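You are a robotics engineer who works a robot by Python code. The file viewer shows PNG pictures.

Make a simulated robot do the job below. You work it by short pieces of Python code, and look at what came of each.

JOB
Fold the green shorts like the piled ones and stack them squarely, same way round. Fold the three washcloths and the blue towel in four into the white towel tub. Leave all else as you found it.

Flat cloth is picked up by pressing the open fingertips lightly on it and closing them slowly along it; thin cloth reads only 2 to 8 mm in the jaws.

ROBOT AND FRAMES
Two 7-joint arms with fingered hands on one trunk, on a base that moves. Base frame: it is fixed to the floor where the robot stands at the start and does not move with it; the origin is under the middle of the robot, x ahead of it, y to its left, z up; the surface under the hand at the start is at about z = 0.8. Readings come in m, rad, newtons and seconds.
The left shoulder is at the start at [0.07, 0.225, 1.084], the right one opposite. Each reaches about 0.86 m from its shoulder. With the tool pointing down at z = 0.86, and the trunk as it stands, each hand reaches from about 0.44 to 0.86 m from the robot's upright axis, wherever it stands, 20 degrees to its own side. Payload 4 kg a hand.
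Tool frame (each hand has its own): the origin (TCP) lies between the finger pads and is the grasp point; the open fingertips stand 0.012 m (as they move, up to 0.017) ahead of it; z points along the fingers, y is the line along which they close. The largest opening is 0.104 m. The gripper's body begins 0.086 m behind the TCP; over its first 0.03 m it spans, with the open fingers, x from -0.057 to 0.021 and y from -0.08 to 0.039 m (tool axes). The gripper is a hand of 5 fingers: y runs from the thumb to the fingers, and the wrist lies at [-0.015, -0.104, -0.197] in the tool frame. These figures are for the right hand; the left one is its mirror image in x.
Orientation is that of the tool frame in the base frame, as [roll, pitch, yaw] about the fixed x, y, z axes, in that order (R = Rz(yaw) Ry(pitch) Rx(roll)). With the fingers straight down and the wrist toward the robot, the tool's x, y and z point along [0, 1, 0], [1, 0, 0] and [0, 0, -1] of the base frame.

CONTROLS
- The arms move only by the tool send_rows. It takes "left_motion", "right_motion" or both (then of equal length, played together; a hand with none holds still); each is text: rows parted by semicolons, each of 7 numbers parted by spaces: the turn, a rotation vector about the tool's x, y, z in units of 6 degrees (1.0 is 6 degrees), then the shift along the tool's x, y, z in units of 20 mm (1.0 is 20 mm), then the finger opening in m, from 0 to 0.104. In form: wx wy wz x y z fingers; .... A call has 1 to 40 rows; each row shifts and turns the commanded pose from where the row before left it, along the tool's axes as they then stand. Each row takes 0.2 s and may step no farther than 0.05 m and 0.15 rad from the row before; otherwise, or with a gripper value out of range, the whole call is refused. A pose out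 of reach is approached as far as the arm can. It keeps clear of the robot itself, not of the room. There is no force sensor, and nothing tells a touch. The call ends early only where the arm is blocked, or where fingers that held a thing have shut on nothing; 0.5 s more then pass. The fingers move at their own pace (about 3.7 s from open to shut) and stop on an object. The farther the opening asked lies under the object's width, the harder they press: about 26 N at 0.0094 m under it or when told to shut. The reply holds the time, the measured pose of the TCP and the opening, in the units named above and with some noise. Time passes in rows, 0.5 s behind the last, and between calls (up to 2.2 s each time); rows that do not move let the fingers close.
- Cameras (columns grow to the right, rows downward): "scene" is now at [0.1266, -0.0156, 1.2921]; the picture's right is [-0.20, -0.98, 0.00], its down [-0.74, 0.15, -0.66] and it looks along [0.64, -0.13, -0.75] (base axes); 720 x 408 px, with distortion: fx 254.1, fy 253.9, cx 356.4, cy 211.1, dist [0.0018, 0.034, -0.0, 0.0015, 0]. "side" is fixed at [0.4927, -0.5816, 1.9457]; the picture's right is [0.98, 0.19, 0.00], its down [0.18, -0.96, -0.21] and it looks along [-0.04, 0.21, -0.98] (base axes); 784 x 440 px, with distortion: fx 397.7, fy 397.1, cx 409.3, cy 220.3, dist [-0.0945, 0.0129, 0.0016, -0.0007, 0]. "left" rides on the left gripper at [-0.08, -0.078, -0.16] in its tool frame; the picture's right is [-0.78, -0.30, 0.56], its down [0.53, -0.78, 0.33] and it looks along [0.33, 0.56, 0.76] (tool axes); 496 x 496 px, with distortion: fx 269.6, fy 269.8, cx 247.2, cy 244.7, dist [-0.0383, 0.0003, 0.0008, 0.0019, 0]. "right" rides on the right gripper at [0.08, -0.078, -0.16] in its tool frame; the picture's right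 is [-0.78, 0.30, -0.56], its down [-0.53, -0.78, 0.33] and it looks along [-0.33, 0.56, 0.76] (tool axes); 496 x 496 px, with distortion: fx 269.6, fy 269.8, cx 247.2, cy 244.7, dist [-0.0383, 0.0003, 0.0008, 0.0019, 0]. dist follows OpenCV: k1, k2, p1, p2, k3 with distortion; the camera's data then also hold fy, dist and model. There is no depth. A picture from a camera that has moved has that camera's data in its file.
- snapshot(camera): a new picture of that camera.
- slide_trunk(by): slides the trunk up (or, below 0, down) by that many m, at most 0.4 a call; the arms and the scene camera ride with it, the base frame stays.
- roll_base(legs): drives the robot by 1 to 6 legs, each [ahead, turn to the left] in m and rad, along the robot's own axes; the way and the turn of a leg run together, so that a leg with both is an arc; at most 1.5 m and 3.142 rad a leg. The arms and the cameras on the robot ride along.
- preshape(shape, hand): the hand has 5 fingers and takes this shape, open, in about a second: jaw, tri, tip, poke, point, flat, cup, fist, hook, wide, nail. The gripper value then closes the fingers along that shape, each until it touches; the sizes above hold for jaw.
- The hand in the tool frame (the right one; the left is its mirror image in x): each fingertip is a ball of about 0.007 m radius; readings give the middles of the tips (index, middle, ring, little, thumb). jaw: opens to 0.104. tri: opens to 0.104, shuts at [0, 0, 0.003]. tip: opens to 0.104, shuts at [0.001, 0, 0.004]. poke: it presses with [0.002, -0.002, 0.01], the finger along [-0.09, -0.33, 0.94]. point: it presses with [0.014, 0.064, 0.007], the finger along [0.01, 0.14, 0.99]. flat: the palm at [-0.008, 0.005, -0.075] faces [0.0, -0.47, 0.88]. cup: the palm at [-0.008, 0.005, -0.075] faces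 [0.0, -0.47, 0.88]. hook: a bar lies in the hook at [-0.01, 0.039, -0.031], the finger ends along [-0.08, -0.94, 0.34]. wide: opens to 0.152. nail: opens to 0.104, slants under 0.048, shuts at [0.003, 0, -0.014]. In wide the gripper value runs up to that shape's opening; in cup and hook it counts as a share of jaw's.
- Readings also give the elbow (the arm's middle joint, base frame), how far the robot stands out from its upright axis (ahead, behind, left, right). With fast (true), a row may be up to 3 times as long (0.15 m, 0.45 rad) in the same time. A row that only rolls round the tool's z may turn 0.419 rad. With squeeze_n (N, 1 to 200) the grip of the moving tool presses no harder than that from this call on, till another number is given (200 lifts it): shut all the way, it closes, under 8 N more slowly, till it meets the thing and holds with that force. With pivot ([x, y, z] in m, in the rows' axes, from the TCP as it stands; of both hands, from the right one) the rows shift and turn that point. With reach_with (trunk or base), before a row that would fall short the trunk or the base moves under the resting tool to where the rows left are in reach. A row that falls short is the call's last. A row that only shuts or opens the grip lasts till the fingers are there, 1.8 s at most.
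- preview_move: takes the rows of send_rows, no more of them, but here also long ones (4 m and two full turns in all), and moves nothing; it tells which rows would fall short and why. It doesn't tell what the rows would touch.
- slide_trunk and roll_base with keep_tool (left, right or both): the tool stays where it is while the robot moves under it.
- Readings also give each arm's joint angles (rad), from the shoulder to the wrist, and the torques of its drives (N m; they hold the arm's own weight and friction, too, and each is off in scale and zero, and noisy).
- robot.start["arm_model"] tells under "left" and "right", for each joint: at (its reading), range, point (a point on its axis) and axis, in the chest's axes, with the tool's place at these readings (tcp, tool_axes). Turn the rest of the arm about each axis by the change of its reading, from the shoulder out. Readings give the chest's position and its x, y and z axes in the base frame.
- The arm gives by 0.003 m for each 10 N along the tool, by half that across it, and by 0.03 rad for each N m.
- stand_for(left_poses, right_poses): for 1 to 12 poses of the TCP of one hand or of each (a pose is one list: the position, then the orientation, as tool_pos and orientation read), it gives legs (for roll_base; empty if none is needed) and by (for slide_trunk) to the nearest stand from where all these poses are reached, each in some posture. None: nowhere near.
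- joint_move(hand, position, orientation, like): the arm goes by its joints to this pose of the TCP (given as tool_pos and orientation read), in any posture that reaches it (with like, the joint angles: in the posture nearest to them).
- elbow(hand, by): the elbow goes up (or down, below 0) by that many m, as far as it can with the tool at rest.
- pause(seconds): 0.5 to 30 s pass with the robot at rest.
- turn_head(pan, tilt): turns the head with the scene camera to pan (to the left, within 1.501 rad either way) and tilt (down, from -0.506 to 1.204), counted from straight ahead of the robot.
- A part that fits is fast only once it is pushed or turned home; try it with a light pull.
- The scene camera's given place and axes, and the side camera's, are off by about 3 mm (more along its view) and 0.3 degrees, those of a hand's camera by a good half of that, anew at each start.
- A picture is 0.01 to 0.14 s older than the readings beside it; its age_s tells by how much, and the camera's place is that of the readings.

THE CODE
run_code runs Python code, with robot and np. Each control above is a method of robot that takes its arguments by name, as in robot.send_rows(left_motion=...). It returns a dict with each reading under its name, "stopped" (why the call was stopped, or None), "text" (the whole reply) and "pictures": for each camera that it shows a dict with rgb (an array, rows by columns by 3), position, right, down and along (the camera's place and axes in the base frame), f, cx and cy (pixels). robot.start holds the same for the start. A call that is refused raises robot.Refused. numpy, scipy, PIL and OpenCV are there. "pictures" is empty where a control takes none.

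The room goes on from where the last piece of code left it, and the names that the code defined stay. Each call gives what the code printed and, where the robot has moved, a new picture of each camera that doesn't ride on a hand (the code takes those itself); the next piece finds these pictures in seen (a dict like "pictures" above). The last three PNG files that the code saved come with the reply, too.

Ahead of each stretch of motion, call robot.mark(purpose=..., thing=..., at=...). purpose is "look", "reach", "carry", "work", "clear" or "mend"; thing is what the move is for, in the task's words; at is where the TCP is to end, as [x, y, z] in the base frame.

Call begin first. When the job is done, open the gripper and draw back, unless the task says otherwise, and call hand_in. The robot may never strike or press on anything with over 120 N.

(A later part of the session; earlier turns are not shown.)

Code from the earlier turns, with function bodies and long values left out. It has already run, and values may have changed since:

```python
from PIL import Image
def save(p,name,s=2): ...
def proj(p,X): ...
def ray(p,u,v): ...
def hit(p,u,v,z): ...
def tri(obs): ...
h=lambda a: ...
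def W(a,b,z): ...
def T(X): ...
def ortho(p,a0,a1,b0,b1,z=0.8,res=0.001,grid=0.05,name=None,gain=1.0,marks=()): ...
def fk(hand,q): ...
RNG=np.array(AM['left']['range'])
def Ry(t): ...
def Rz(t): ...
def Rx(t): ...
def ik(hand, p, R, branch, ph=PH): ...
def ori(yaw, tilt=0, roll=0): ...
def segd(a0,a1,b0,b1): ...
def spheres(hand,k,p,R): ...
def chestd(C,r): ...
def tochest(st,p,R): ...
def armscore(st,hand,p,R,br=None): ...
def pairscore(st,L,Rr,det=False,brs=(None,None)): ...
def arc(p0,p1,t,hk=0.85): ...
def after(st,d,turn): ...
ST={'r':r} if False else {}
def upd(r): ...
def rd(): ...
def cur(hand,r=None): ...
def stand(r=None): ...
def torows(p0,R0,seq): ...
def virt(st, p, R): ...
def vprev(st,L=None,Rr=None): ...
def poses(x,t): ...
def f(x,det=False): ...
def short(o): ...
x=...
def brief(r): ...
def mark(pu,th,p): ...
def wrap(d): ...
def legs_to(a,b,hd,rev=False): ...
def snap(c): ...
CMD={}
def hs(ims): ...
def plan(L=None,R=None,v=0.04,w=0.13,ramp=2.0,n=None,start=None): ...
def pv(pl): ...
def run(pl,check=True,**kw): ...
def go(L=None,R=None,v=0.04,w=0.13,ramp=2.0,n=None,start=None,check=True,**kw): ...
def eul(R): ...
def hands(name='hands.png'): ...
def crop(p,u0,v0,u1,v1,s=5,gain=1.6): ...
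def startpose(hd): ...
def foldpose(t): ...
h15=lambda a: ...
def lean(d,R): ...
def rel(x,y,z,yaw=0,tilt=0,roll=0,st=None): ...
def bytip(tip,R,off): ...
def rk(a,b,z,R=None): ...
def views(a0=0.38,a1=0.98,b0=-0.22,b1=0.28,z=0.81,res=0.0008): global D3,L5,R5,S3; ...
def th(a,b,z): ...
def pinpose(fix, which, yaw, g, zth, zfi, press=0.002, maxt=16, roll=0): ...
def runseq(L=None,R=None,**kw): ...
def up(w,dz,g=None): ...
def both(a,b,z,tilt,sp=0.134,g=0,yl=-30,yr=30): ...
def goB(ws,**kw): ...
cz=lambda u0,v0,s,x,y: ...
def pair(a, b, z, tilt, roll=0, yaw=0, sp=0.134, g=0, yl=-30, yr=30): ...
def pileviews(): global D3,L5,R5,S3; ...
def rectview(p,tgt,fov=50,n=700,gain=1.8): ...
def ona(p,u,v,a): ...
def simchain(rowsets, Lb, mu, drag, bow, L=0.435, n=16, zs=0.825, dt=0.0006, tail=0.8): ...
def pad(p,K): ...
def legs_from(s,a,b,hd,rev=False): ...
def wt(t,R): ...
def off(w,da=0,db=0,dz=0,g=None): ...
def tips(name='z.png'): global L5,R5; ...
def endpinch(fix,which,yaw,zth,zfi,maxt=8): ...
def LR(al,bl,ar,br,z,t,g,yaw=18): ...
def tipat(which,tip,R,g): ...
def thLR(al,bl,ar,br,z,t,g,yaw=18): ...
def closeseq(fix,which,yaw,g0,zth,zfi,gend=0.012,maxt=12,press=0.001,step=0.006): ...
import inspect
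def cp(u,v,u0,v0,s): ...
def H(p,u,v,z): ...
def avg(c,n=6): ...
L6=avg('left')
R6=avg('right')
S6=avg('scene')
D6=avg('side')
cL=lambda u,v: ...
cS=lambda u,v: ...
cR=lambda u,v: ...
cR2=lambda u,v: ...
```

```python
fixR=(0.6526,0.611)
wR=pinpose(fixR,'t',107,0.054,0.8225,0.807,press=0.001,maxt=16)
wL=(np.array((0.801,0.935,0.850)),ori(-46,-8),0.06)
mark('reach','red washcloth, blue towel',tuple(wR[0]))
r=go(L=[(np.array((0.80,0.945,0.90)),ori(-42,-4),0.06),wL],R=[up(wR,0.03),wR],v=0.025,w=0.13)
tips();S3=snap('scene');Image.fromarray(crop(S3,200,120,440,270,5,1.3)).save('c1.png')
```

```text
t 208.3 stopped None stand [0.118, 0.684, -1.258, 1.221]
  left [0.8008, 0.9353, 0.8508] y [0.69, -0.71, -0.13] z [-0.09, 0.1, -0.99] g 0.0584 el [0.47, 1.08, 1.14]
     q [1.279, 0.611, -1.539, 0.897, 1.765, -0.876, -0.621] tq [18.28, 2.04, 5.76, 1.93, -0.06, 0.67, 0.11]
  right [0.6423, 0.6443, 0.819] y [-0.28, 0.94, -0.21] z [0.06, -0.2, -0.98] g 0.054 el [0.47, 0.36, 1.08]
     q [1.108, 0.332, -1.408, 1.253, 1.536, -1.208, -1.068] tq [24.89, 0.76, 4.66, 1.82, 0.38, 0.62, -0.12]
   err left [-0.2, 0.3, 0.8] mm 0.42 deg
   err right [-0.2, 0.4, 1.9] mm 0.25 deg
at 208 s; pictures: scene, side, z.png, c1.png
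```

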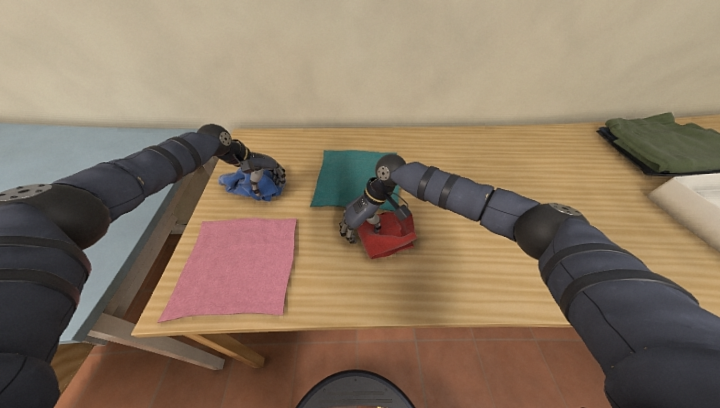

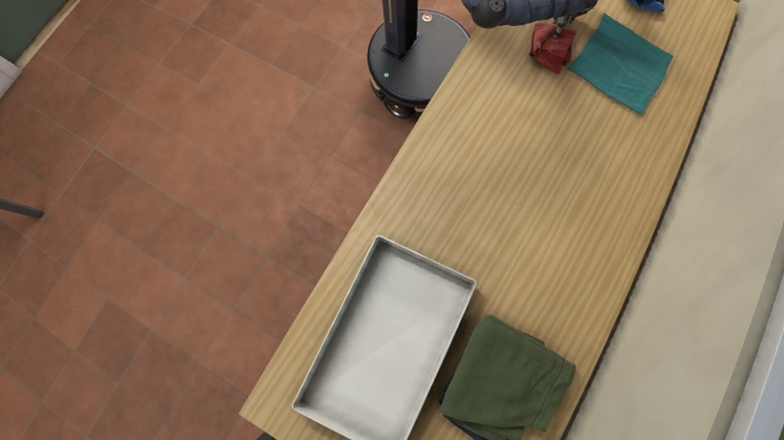

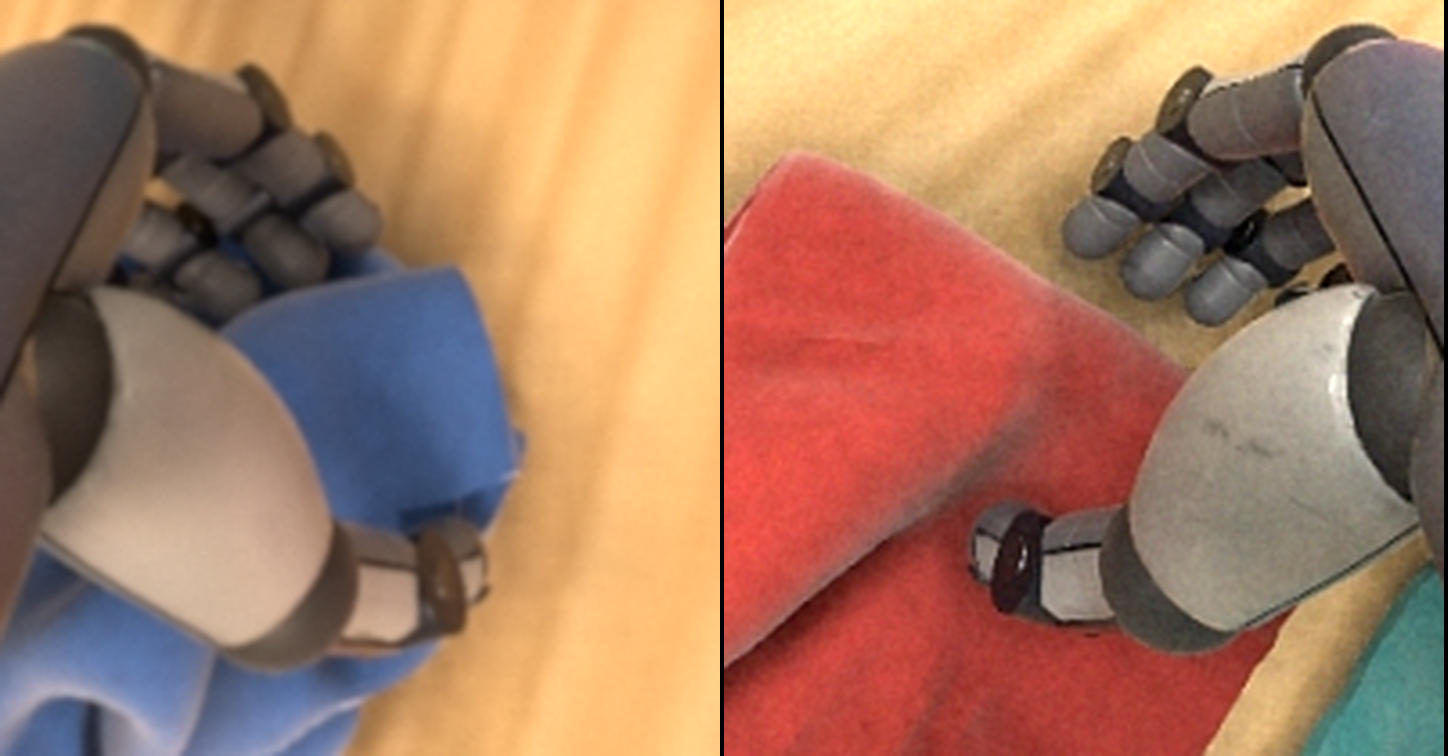

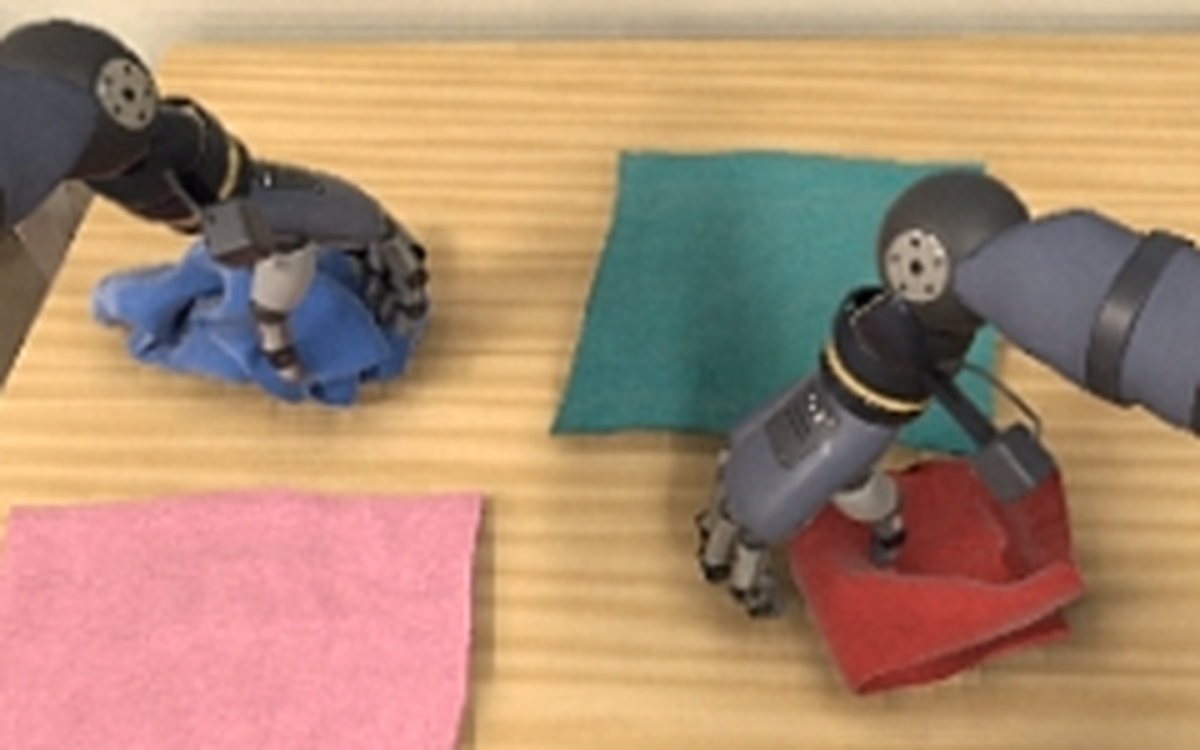

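```python
sR=[pinpose(fixR,'t',107,g,0.821,0.8065,press=0.001,maxt=24) for g in(0.048,0.042,0.036,0.030,0.024,0.018)]
b=pinpose(fixR,'t',107,0.012,0.822,0.8065,press=0.0,maxt=24)
sR+= [(b[0],b[1],0.0)]*3
sL=[(wL[0]+[0,0,-0.006],wL[1],g) for g in(0.054,0.046,0.038,0.030,0.022,0.014,0.0,0.0,0.0)]
r=runseq(L=sL,R=sR,squeeze_n=12)
tips()
```

```text
t 210.6 stopped None stand [0.118, 0.684, -1.258, 1.222]
  left [0.801, 0.9353, 0.8458] y [0.69, -0.71, -0.13] z [-0.09, 0.1, -0.99] g 0.0 el [0.47, 1.07, 1.14]
     q [1.269, 0.604, -1.536, 0.883, 1.765, -0.869, -0.632] tq [17.79, 1.93, 6.45, 0.51, -0.07, 0.61, -0.02]
  right [0.6479, 0.6251, 0.8211] y [-0.27, 0.88, -0.4] z [0.12, -0.38, -0.92] g 0.0 el [0.48, 0.37, 1.1]
     q [1.182, 0.3, -1.513, 1.274, 1.417, -1.265, -0.941] tq [25.4, 0.87, 4.19, 1.5, 0.05, 0.31, -0.15]
   err left [0.0, 0.3, 1.8] mm 0.54 deg
   err right [-0.8, 1.1, 1.9] mm 0.33 deg
at 211 s; pictures: scene, side, z.png
```

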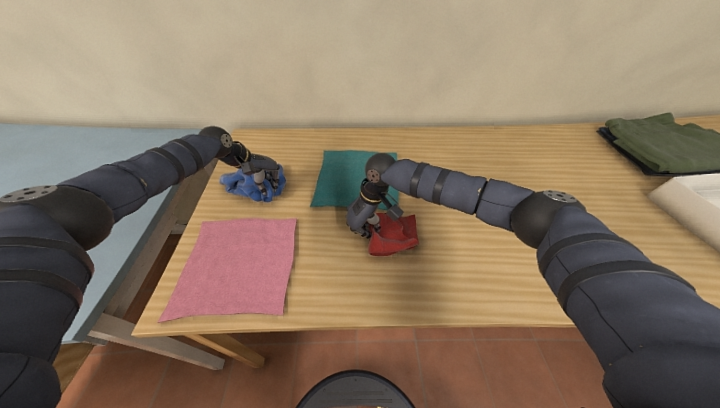

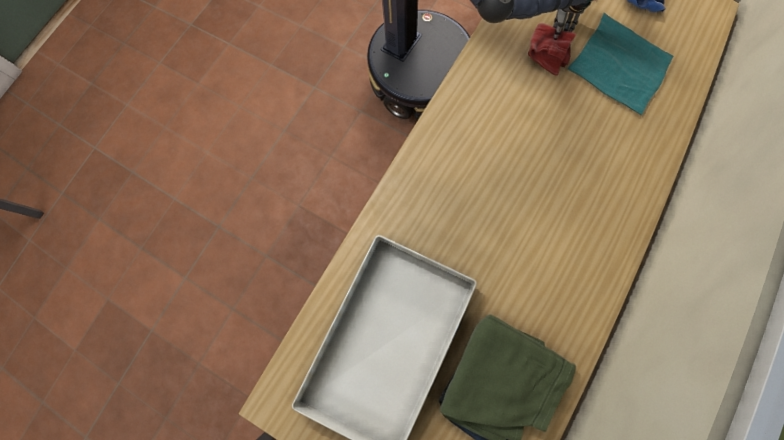

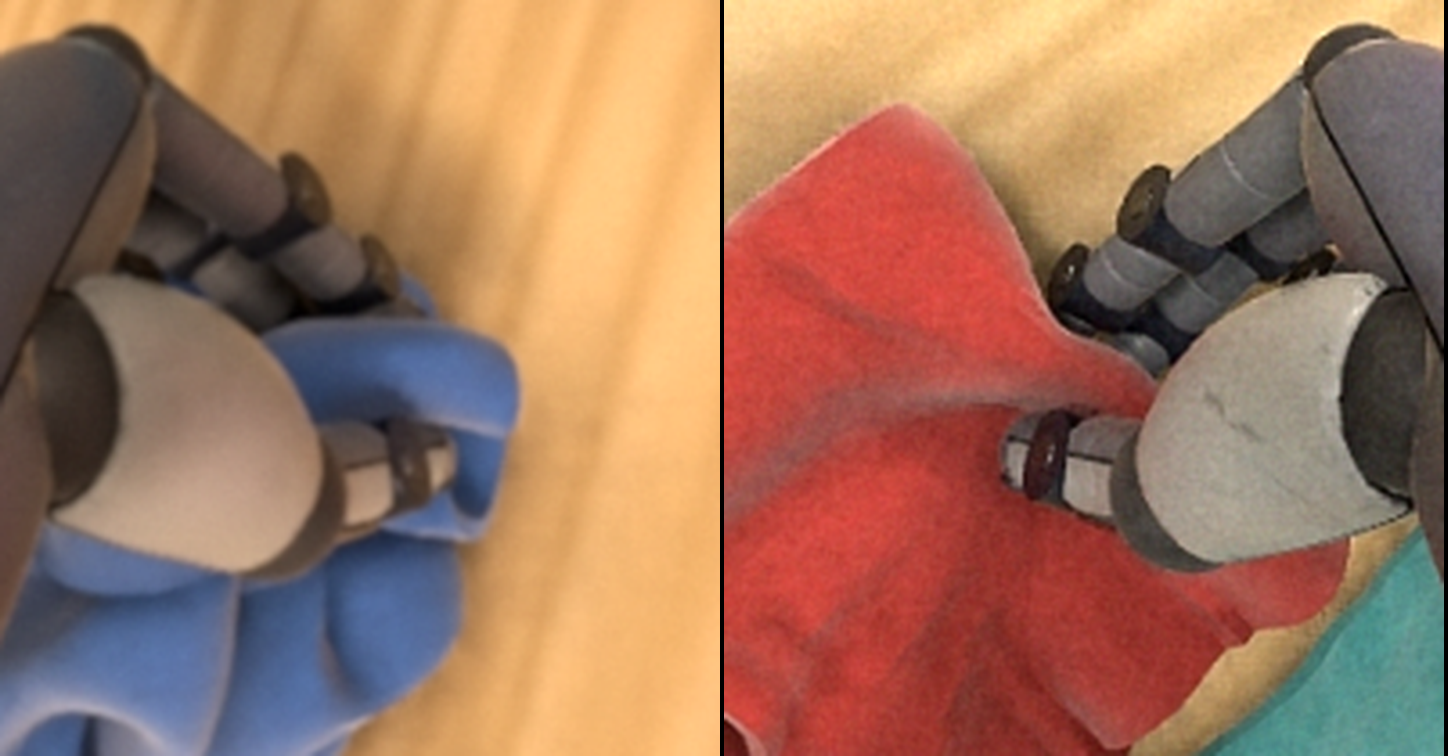

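```python
mark('carry','red washcloth, blue towel',(0.64,0.59,0.99))
pl=sL[-1][0];pr=sR[-1][0]
r=go(L=[(pl+[0,0.003,0.03],ori(-46,-6),0.0),((0.80,0.95,0.96),ori(-40,5),0.0),((0.785,0.955,1.05),ori(-30,20),0.0)],
     R=[(pr+[0,0,0.025],ori(107,-24),0.0),((0.65,0.60,0.92),ori(100,-15),0.0),((0.64,0.58,0.99),ori(90,-5),0.0)],v=0.025)
hands();S3=snap('scene');Image.fromarray(crop(S3,160,40,480,270,4,1.3)).save('c1.png')
```

```text
t 213.5 stopped None stand [0.119, 0.684, -1.258, 1.222]
  left [0.7844, 0.9549, 1.0514] y [0.81, -0.47, 0.35] z [0.3, -0.17, -0.94] g 0.0 el [0.37, 1.19, 1.21]
     q [1.496, 1.091, -1.532, 1.588, 1.545, -0.545, -0.009] tq [13.67, 1.12, 9.23, 0.65, -0.44, 1.23, 0.13]
  right [0.6396, 0.5797, 0.9909] y [0.0, 1.0, -0.08] z [-0.0, -0.08, -1.0] g 0.0 el [0.44, 0.27, 1.15]
     q [1.288, 0.649, -1.243, 1.611, 1.707, -1.293, -0.707] tq [24.56, 2.11, 5.63, 1.46, 0.31, 0.81, -0.07]
   err left [-0.6, -0.1, 1.4] mm 0.27 deg
   err right [-0.4, -0.3, 0.9] mm 0.23 deg
at 214 s; pictures: scene, side, hands.png, c1.png
```

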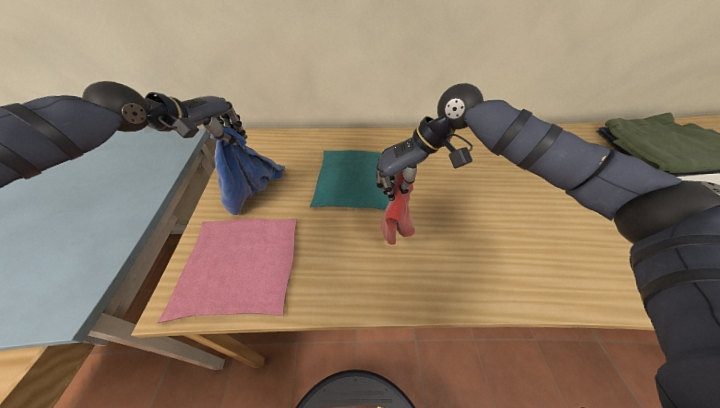

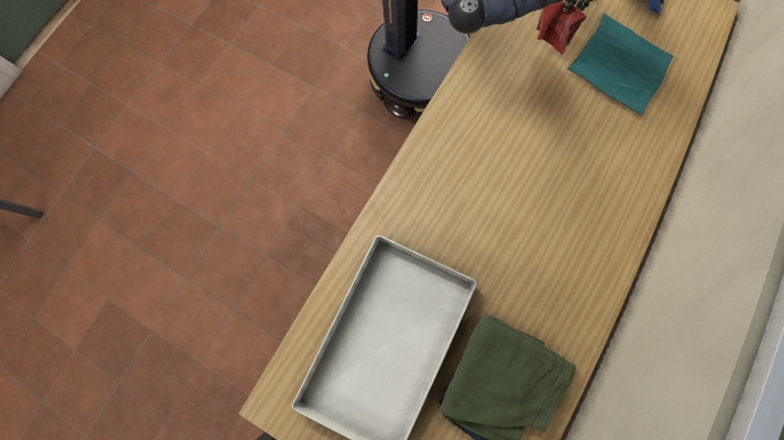

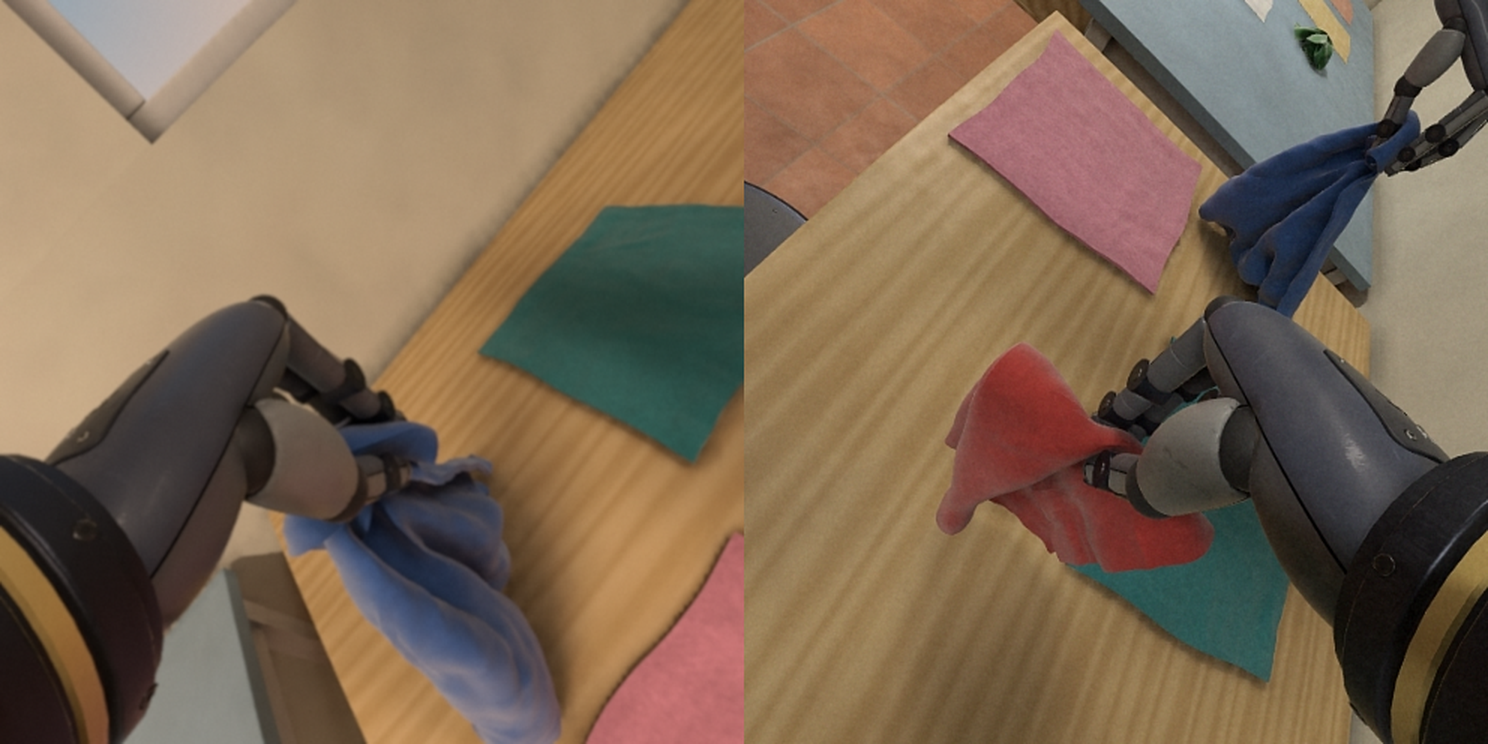

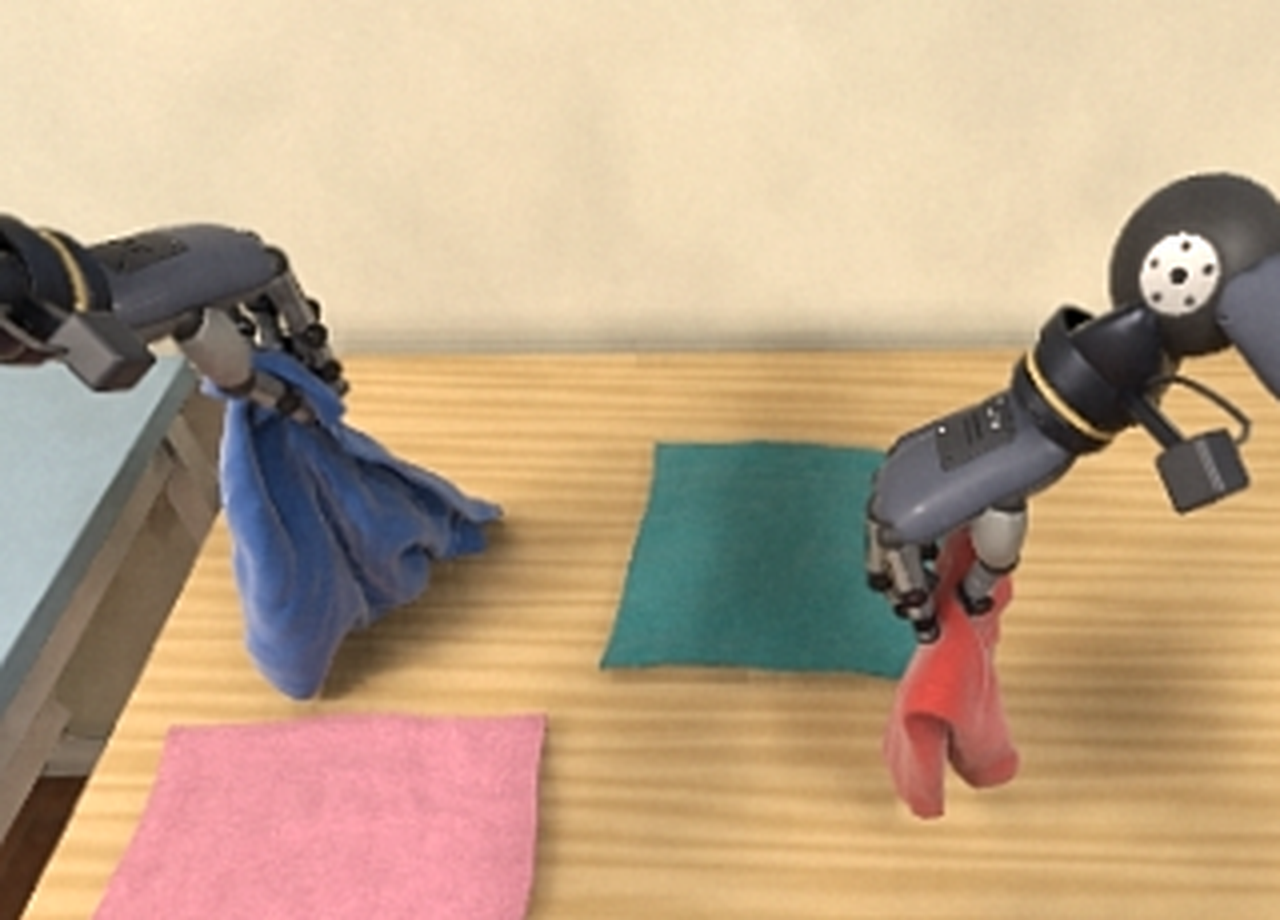

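```python
mark('carry','blue towel',(0.76,0.93,1.27))
r=go(L=[((0.785,0.95,1.16),ori(-25,35),0.0),((0.77,0.93,1.27),ori(-20,48),0.0)],v=0.04)
hands();S3=snap('scene');D3=snap('side');Image.fromarray(hs([crop(S3,160,0,480,270,3.2,1.3),crop(D3,520,0,720,90,3,1.3)])).save('c1.png')
```

```text
t 216.3 stopped None stand [0.118, 0.684, -1.258, 1.222]
  left [0.7697, 0.9306, 1.2715] y [0.63, -0.22, 0.75] z [0.7, -0.25, -0.67] g 0.0 el [0.34, 1.2, 1.23]
     q [1.585, 1.189, -1.262, 1.895, 0.845, -0.553, 0.794] tq [11.78, -0.26, 9.1, 0.78, -1.0, 1.04, 0.12]
  right [0.6395, 0.5799, 0.9907] y [0.0, 1.0, -0.09] z [-0.0, -0.09, -1.0] g 0.0 el [0.44, 0.27, 1.15]
     q [1.288, 0.649, -1.243, 1.609, 1.707, -1.295, -0.707] tq [24.92, 2.84, 5.81, 1.69, 0.37, 0.85, -0.08]
   err left [-0.3, 0.6, 1.5] mm 0.46 deg
at 217 s; pictures: scene, side, hands.png, c1.png
```

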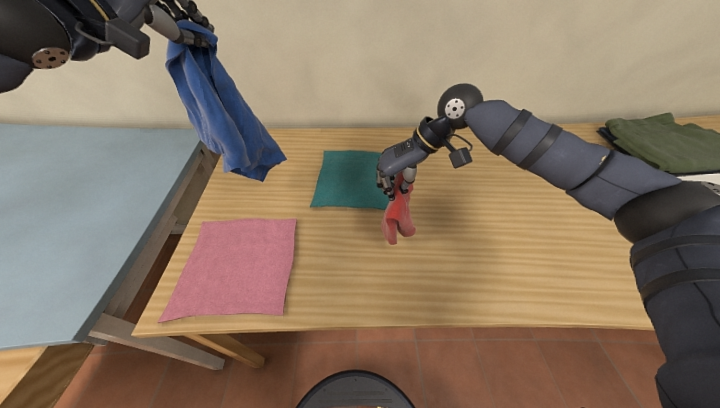

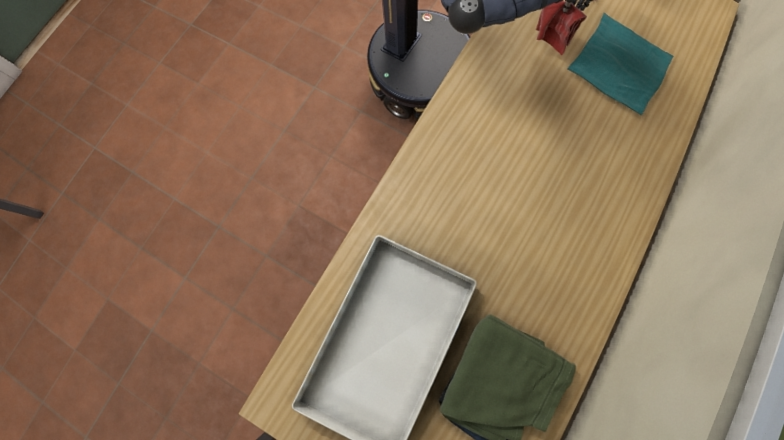

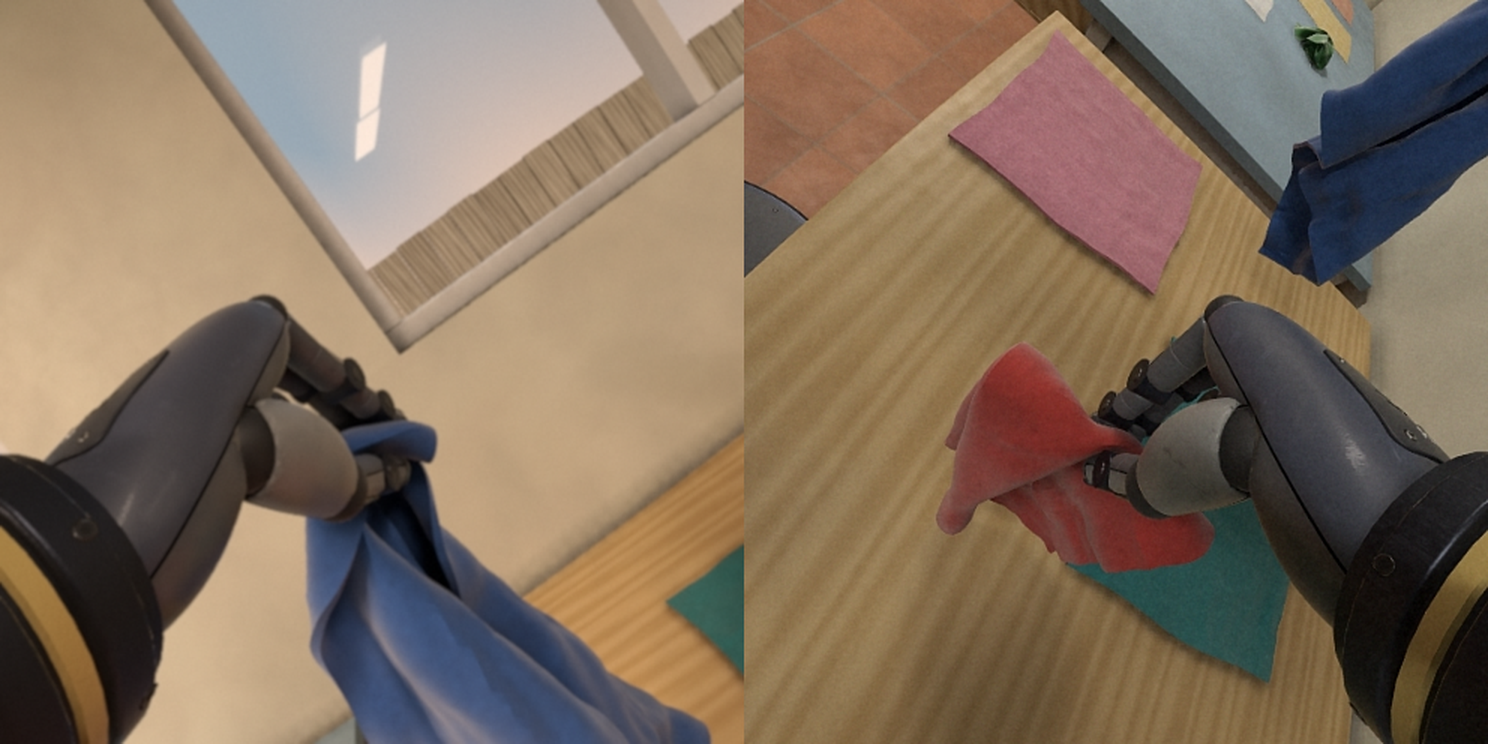

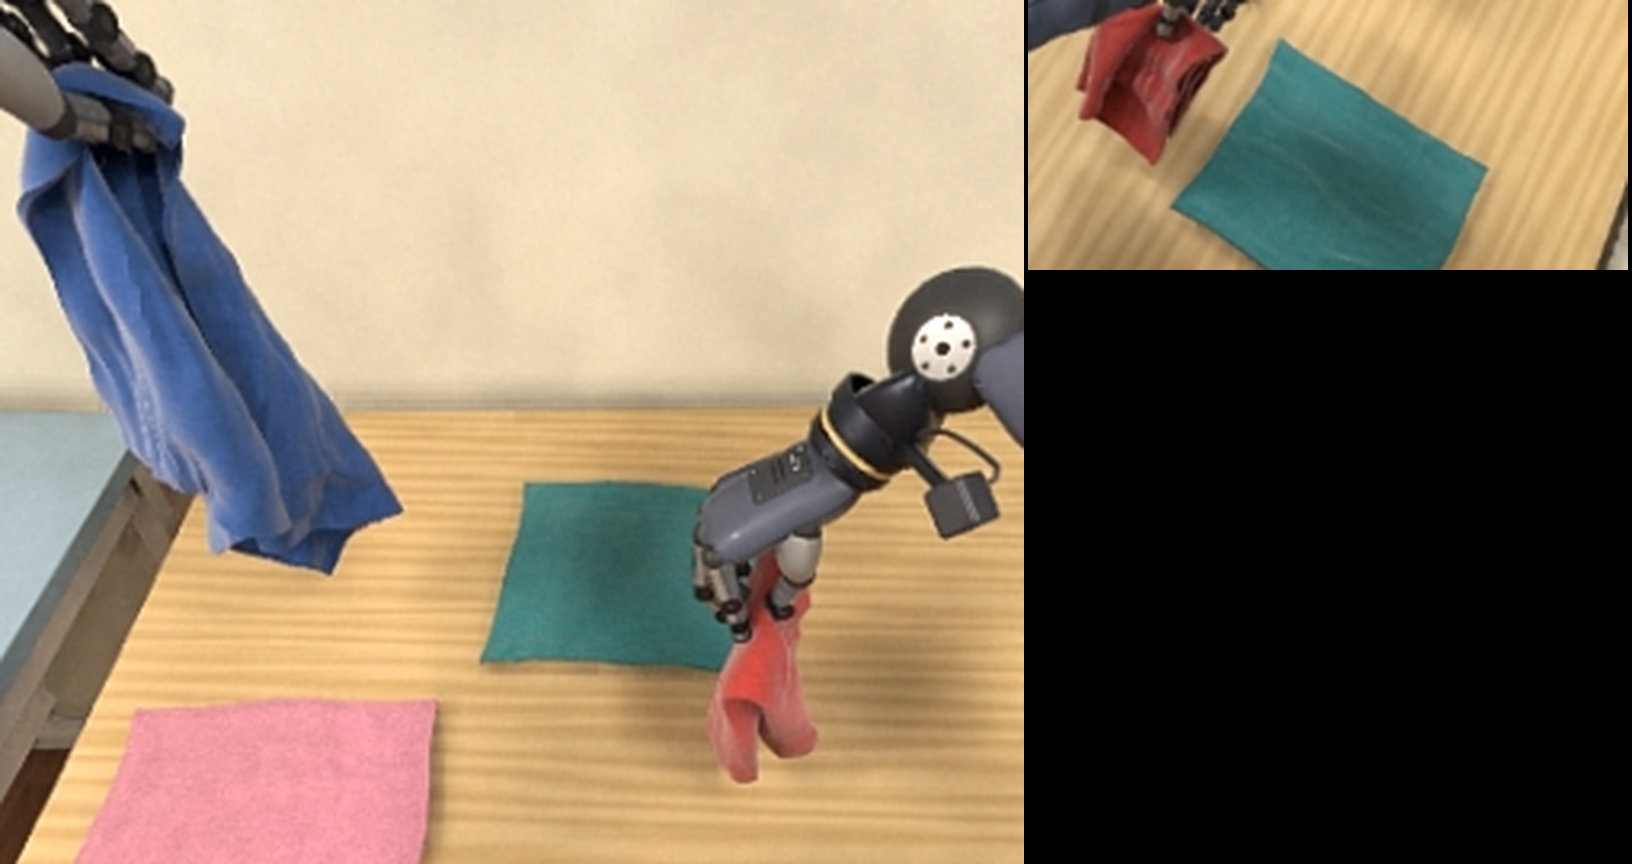

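```python
R6=avg('right');S6=avg('scene');D6=avg('side')
for o in ([(S6,286,159.5),(R6,382.7,189.3)],[(S6,263.5,179.5),(R6,344,168)],[(S6,226,172),(R6,366,98)],[(S6,248,166),(R6,386,110)]):
    X,e=tri(o);print(T(X).round(3),np.round(e,1).tolist(),np.linalg.norm(T(X)-cur('left')[0]).round(3))
Image.fromarray(hs([crop(D6,525,0,600,65,10,1.5),crop(R6,115,215,330,400,3.6,1.5)])).save('c1.png')
Image.fromarray(hs([crop(S6,150,0,300,190,4.5,1.6),crop(R6,330,0,496,200,4.3,2.4)])).save('c2.png')
```

```text
[0.822 0.871 0.947] [[-0.0, -1.4], [-2.6, -0.2]] 0.334
[0.799 0.949 0.882] [[0.2, 0.9], [1.4, 0.0]] 0.391
[0.737 1.008 0.969] [[0.3, 1.6], [2.6, -0.2]] 0.314
[0.743 0.945 0.996] [[-0.1, -2.2], [-3.9, 0.0]] 0.277
at 221 s; pictures: c1.png, c2.png
```

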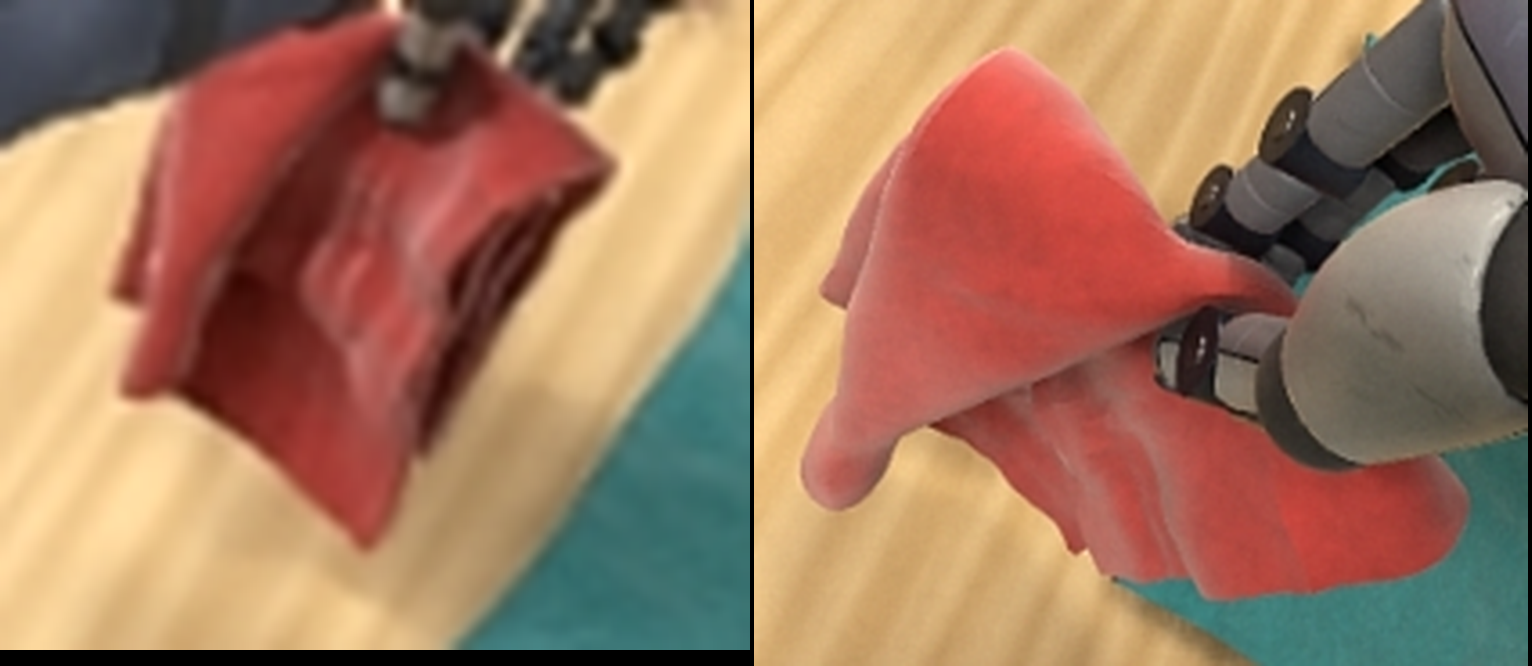

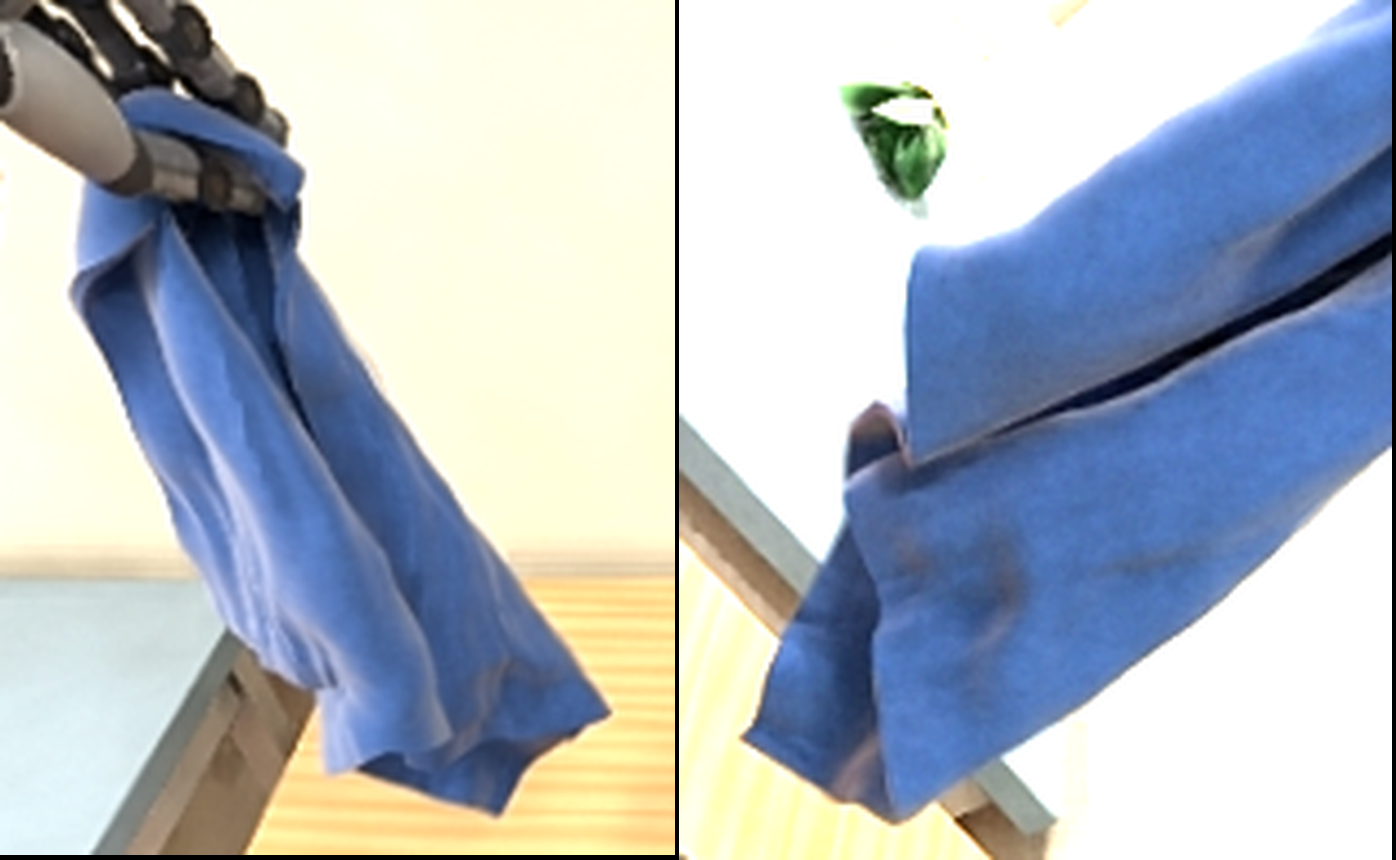

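```python
print([k for k in ST.keys()])
for k in ST:
    if 'tip' in k or 'finger' in k: print(k,ST[k])
print(ST['text'][:2500])
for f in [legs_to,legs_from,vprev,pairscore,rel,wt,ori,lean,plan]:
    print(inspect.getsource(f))
```

```text
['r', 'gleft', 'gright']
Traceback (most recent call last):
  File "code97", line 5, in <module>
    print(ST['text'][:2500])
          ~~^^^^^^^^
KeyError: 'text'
at 221 s; pictures: none, as the robot has not moved
```

```python
print(RNG)
for st in [(0.13,0.0,0,1.22),(0.13,-0.08,0,1.22),(0.16,-0.05,0,1.22)]:
    for nm,seq in [('along b',[((0.655,-0.58,1.05),ori(94,0)),((0.657,-0.57,0.96),ori(94,-10)),((0.65,-0.45,0.83),ori(94,-42))]),
                   ('along a',[((0.57,-0.51,1.05),ori(4,0)),((0.57,-0.51,0.96),ori(4,-5)),((0.70,-0.50,0.83),ori(4,-22))])]:
        print(st,nm,[None if (x:=armscore(st,'right',np.array(p),R,None)) is None else round(float(x[0].max()),3) for p,R in seq], short(vprev(st,None,[(np.array(p),R) for p,R in seq])))
# hanging length of the red
cD=lambda u,v:(D6,*cp(u,v,525,0,10))
print(T(D6['position']))
for z in (0.82,0.84,0.86,0.88): print(z,H(*cD(370,548),z),H(*cD(122,392),z),H(*cD(110,295),z),H(*cD(422,460),z))
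X,e=tri([cD(122,392),(R6,*cp(835-753,500,115,215,3.6))]);print(T(X).round(3),e)
X,e=tri([cD(110,295),(R6,*cp(825-753,297,115,215,3.6))]);print(T(X).round(3),e)
X,e=tri([cD(370,548),(R6,*cp(1075-753,552,115,215,3.6))]);print(T(X).round(3),e)
```

```text
[[-1.15192  2.96706]
 [-0.40143  2.56563]
 [-2.56563  2.56563]
 [ 0.03491  2.51327]
 [-2.86234  2.86234]
 [-2.00713  2.00713]
 [-3.00197  3.00197]]
(0.13, 0.0, 0, 1.22) along b [None, 0.016, 0.143] rrow 1, 2 (row 1: joint 6 at its end (1 is at the shoulder); short by 0
(0.13, 0.0, 0, 1.22) along a [0.125, 0.136, 0.11] OK
(0.13, -0.08, 0, 1.22) along b [0.06, 0.108, 0.132] OK
(0.13, -0.08, 0, 1.22) along a [0.081, 0.093, 0.141] OK
(0.16, -0.05, 0, 1.22) along b [0.055, 0.105, 0.144] OK
(0.16, -0.05, 0, 1.22) along a [0.081, 0.092, 0.151] OK
[ 0.65452663 -0.39064913  1.9457    ]
0.82 [0.695 0.557 0.82 ] [0.598 0.569 0.82 ] [0.579 0.603 0.82 ] [0.697 0.599 0.82 ]
0.84 [0.694 0.541 0.84 ] [0.599 0.552 0.84 ] [0.58  0.585 0.84 ] [0.696 0.581 0.84 ]
0.86 [0.694 0.524 0.86 ] [0.6   0.535 0.86 ] [0.582 0.567 0.86 ] [0.695 0.564 0.86 ]
0.88 [0.693 0.507 0.88 ] [0.601 0.518 0.88 ] [0.583 0.55  0.88 ] [0.695 0.546 0.88 ]
[0.608 0.518 0.884] [array([2.4, 0.2]), array([-8.5, -0.9])]
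[0.586 0.565 0.864] [array([1.3, 0.2]), array([-4.3, -1. ])]
[0.696 0.534 0.85 ] [array([ 0.7, -0.1]), array([-1.8,  0.1])]
at 223 s; pictures: scene, side
```

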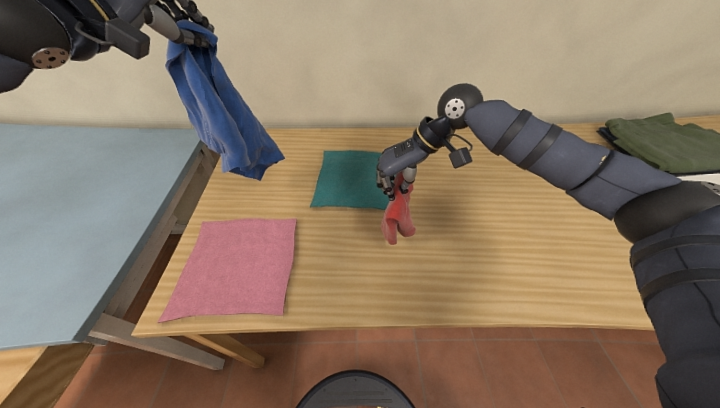

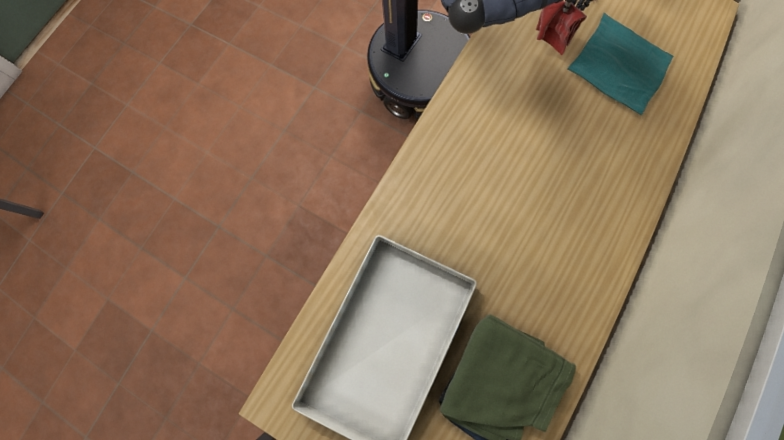

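```python
mark('carry','red washcloth, blue towel',(0.66,-0.16,1.05))
r=go(L=[((0.73,0.90,1.32),ori(-20,50),0.0)],R=[((0.64,0.55,1.05),ori(88,0),0.0)],v=0.03)
lg=legs_to(0.14,-0.05,0);print(lg)
r=robot.roll_base(legs=lg);CMD.clear();brief(r);print(r['text'][:300])
```

```text
t 224.8 stopped None stand [0.118, 0.684, -1.258, 1.222]
  left [0.7292, 0.9001, 1.3211] y [0.61, -0.22, 0.76] z [0.72, -0.26, -0.65] g 0.0 el [0.34, 1.2, 1.24]
     q [1.665, 1.176, -1.189, 2.018, 0.857, -0.726, 0.857] tq [11.15, -1.96, 7.64, -1.0, -1.07, 0.97, 0.12]
  right [0.6396, 0.5499, 1.0512] y [0.03, 1.0, -0.0] z [0.0, -0.0, -1.0] g 0.0 el [0.43, 0.24, 1.17]
     q [1.325, 0.742, -1.136, 1.63, 1.824, -1.354, -0.724] tq [24.87, 2.05, 5.39, 0.48, 0.53, 0.87, -0.02]
   err left [-0.8, 0.1, 1.1] mm 0.26 deg
   err right [-0.4, -0.1, 1.2] mm 0.31 deg
[[0, -1.5194027082810593], [0.7347646427558987, 0], [0, 1.5413652308865042]]
t 236.5 stopped None stand [0.159, -0.067, 3.652, 1.222]
  left [0.7498, 0.2004, 1.3211] y [0.62, -0.17, 0.77] z [0.74, -0.2, -0.64] g 0.0 el [0.34, 0.47, 1.24]
     q [1.658, 1.176, -1.183, 2.019, 0.85, -0.721, 0.86] tq [11.56, -1.01, 7.9, -0.92, -1.1, 0.82, 0.24]
  right [0.6901, -0.156, 1.0509] y [-0.05, 1.0, 0.0] z [-0.0, 0.0, -1.0] g 0.0 el [0.51, -0.48, 1.17]
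     q [1.323, 0.742, -1.133, 1.63, 1.824, -1.353, -0.719] tq [25.6, 1.74, 5.54, 0.98, 0.4, 0.79, -0.1]
t: 236.5
left_tool_pos: [0.7743, -0.0533, 1.3211]
left_orientation: [2.267, -0.002, 0.98]
left_opening: 0.0
left_shape: jaw
left_fingertips: [[-0.0071, 0.0071, 0.0052], [0.0102, 0.005, 0.0069], [0.0275, -0.0008, 0.0006], [0.0418, 0.0021, -0.0115], [-0.0002, -0.013, 0.0041]]
left_joint angles: [1.658
at 237 s; pictures: scene, side
```

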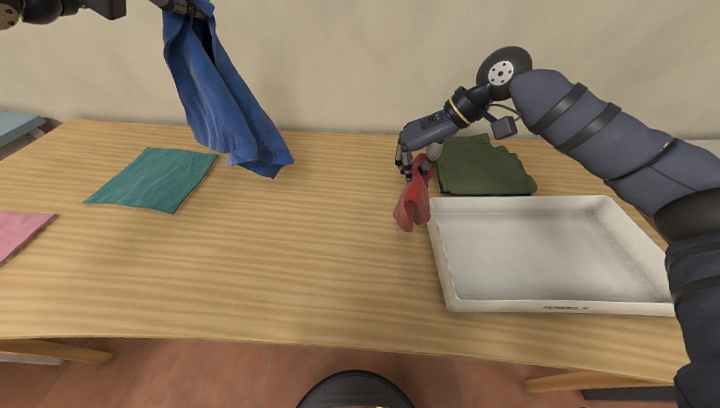

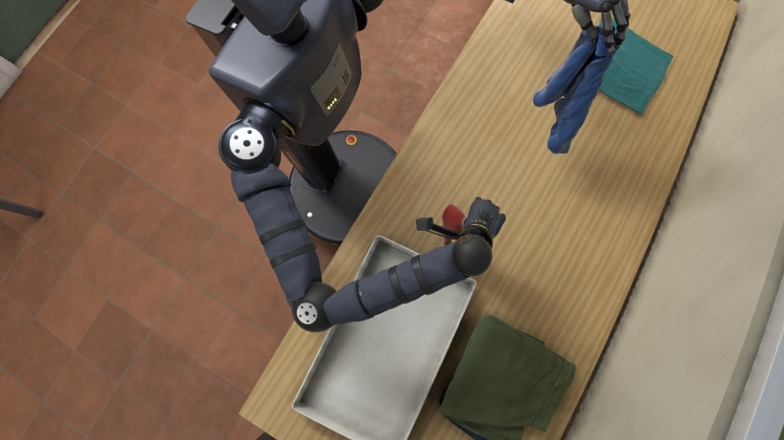

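```python
views(0.42,0.95,-0.85,-0.1,0.805,0.001)
seq=[((0.675,-0.36,1.045),ori(90,-12),0.0),((0.668,-0.56,1.0),ori(92,-28),0.0),((0.668,-0.615,0.945),ori(93,-34),0.0),((0.666,-0.60,0.885),ori(94,-40),0.0),((0.664,-0.565,0.845),ori(94,-45),0.0),((0.662,-0.545,0.826),ori(94,-46),0.0)]
print(pv(plan(None,seq)))
print([None if (x:=armscore(stand(),'right',np.array(p),R,None)) is None else round(float(x[0].max()),3) for p,R,g in seq])
```

```text
(18, ['every row is in reach'])
[0.132, 0.101, 0.125, 0.143, 0.154, 0.156]
at 240 s; pictures: scene, side, hands.png, o1.png
```

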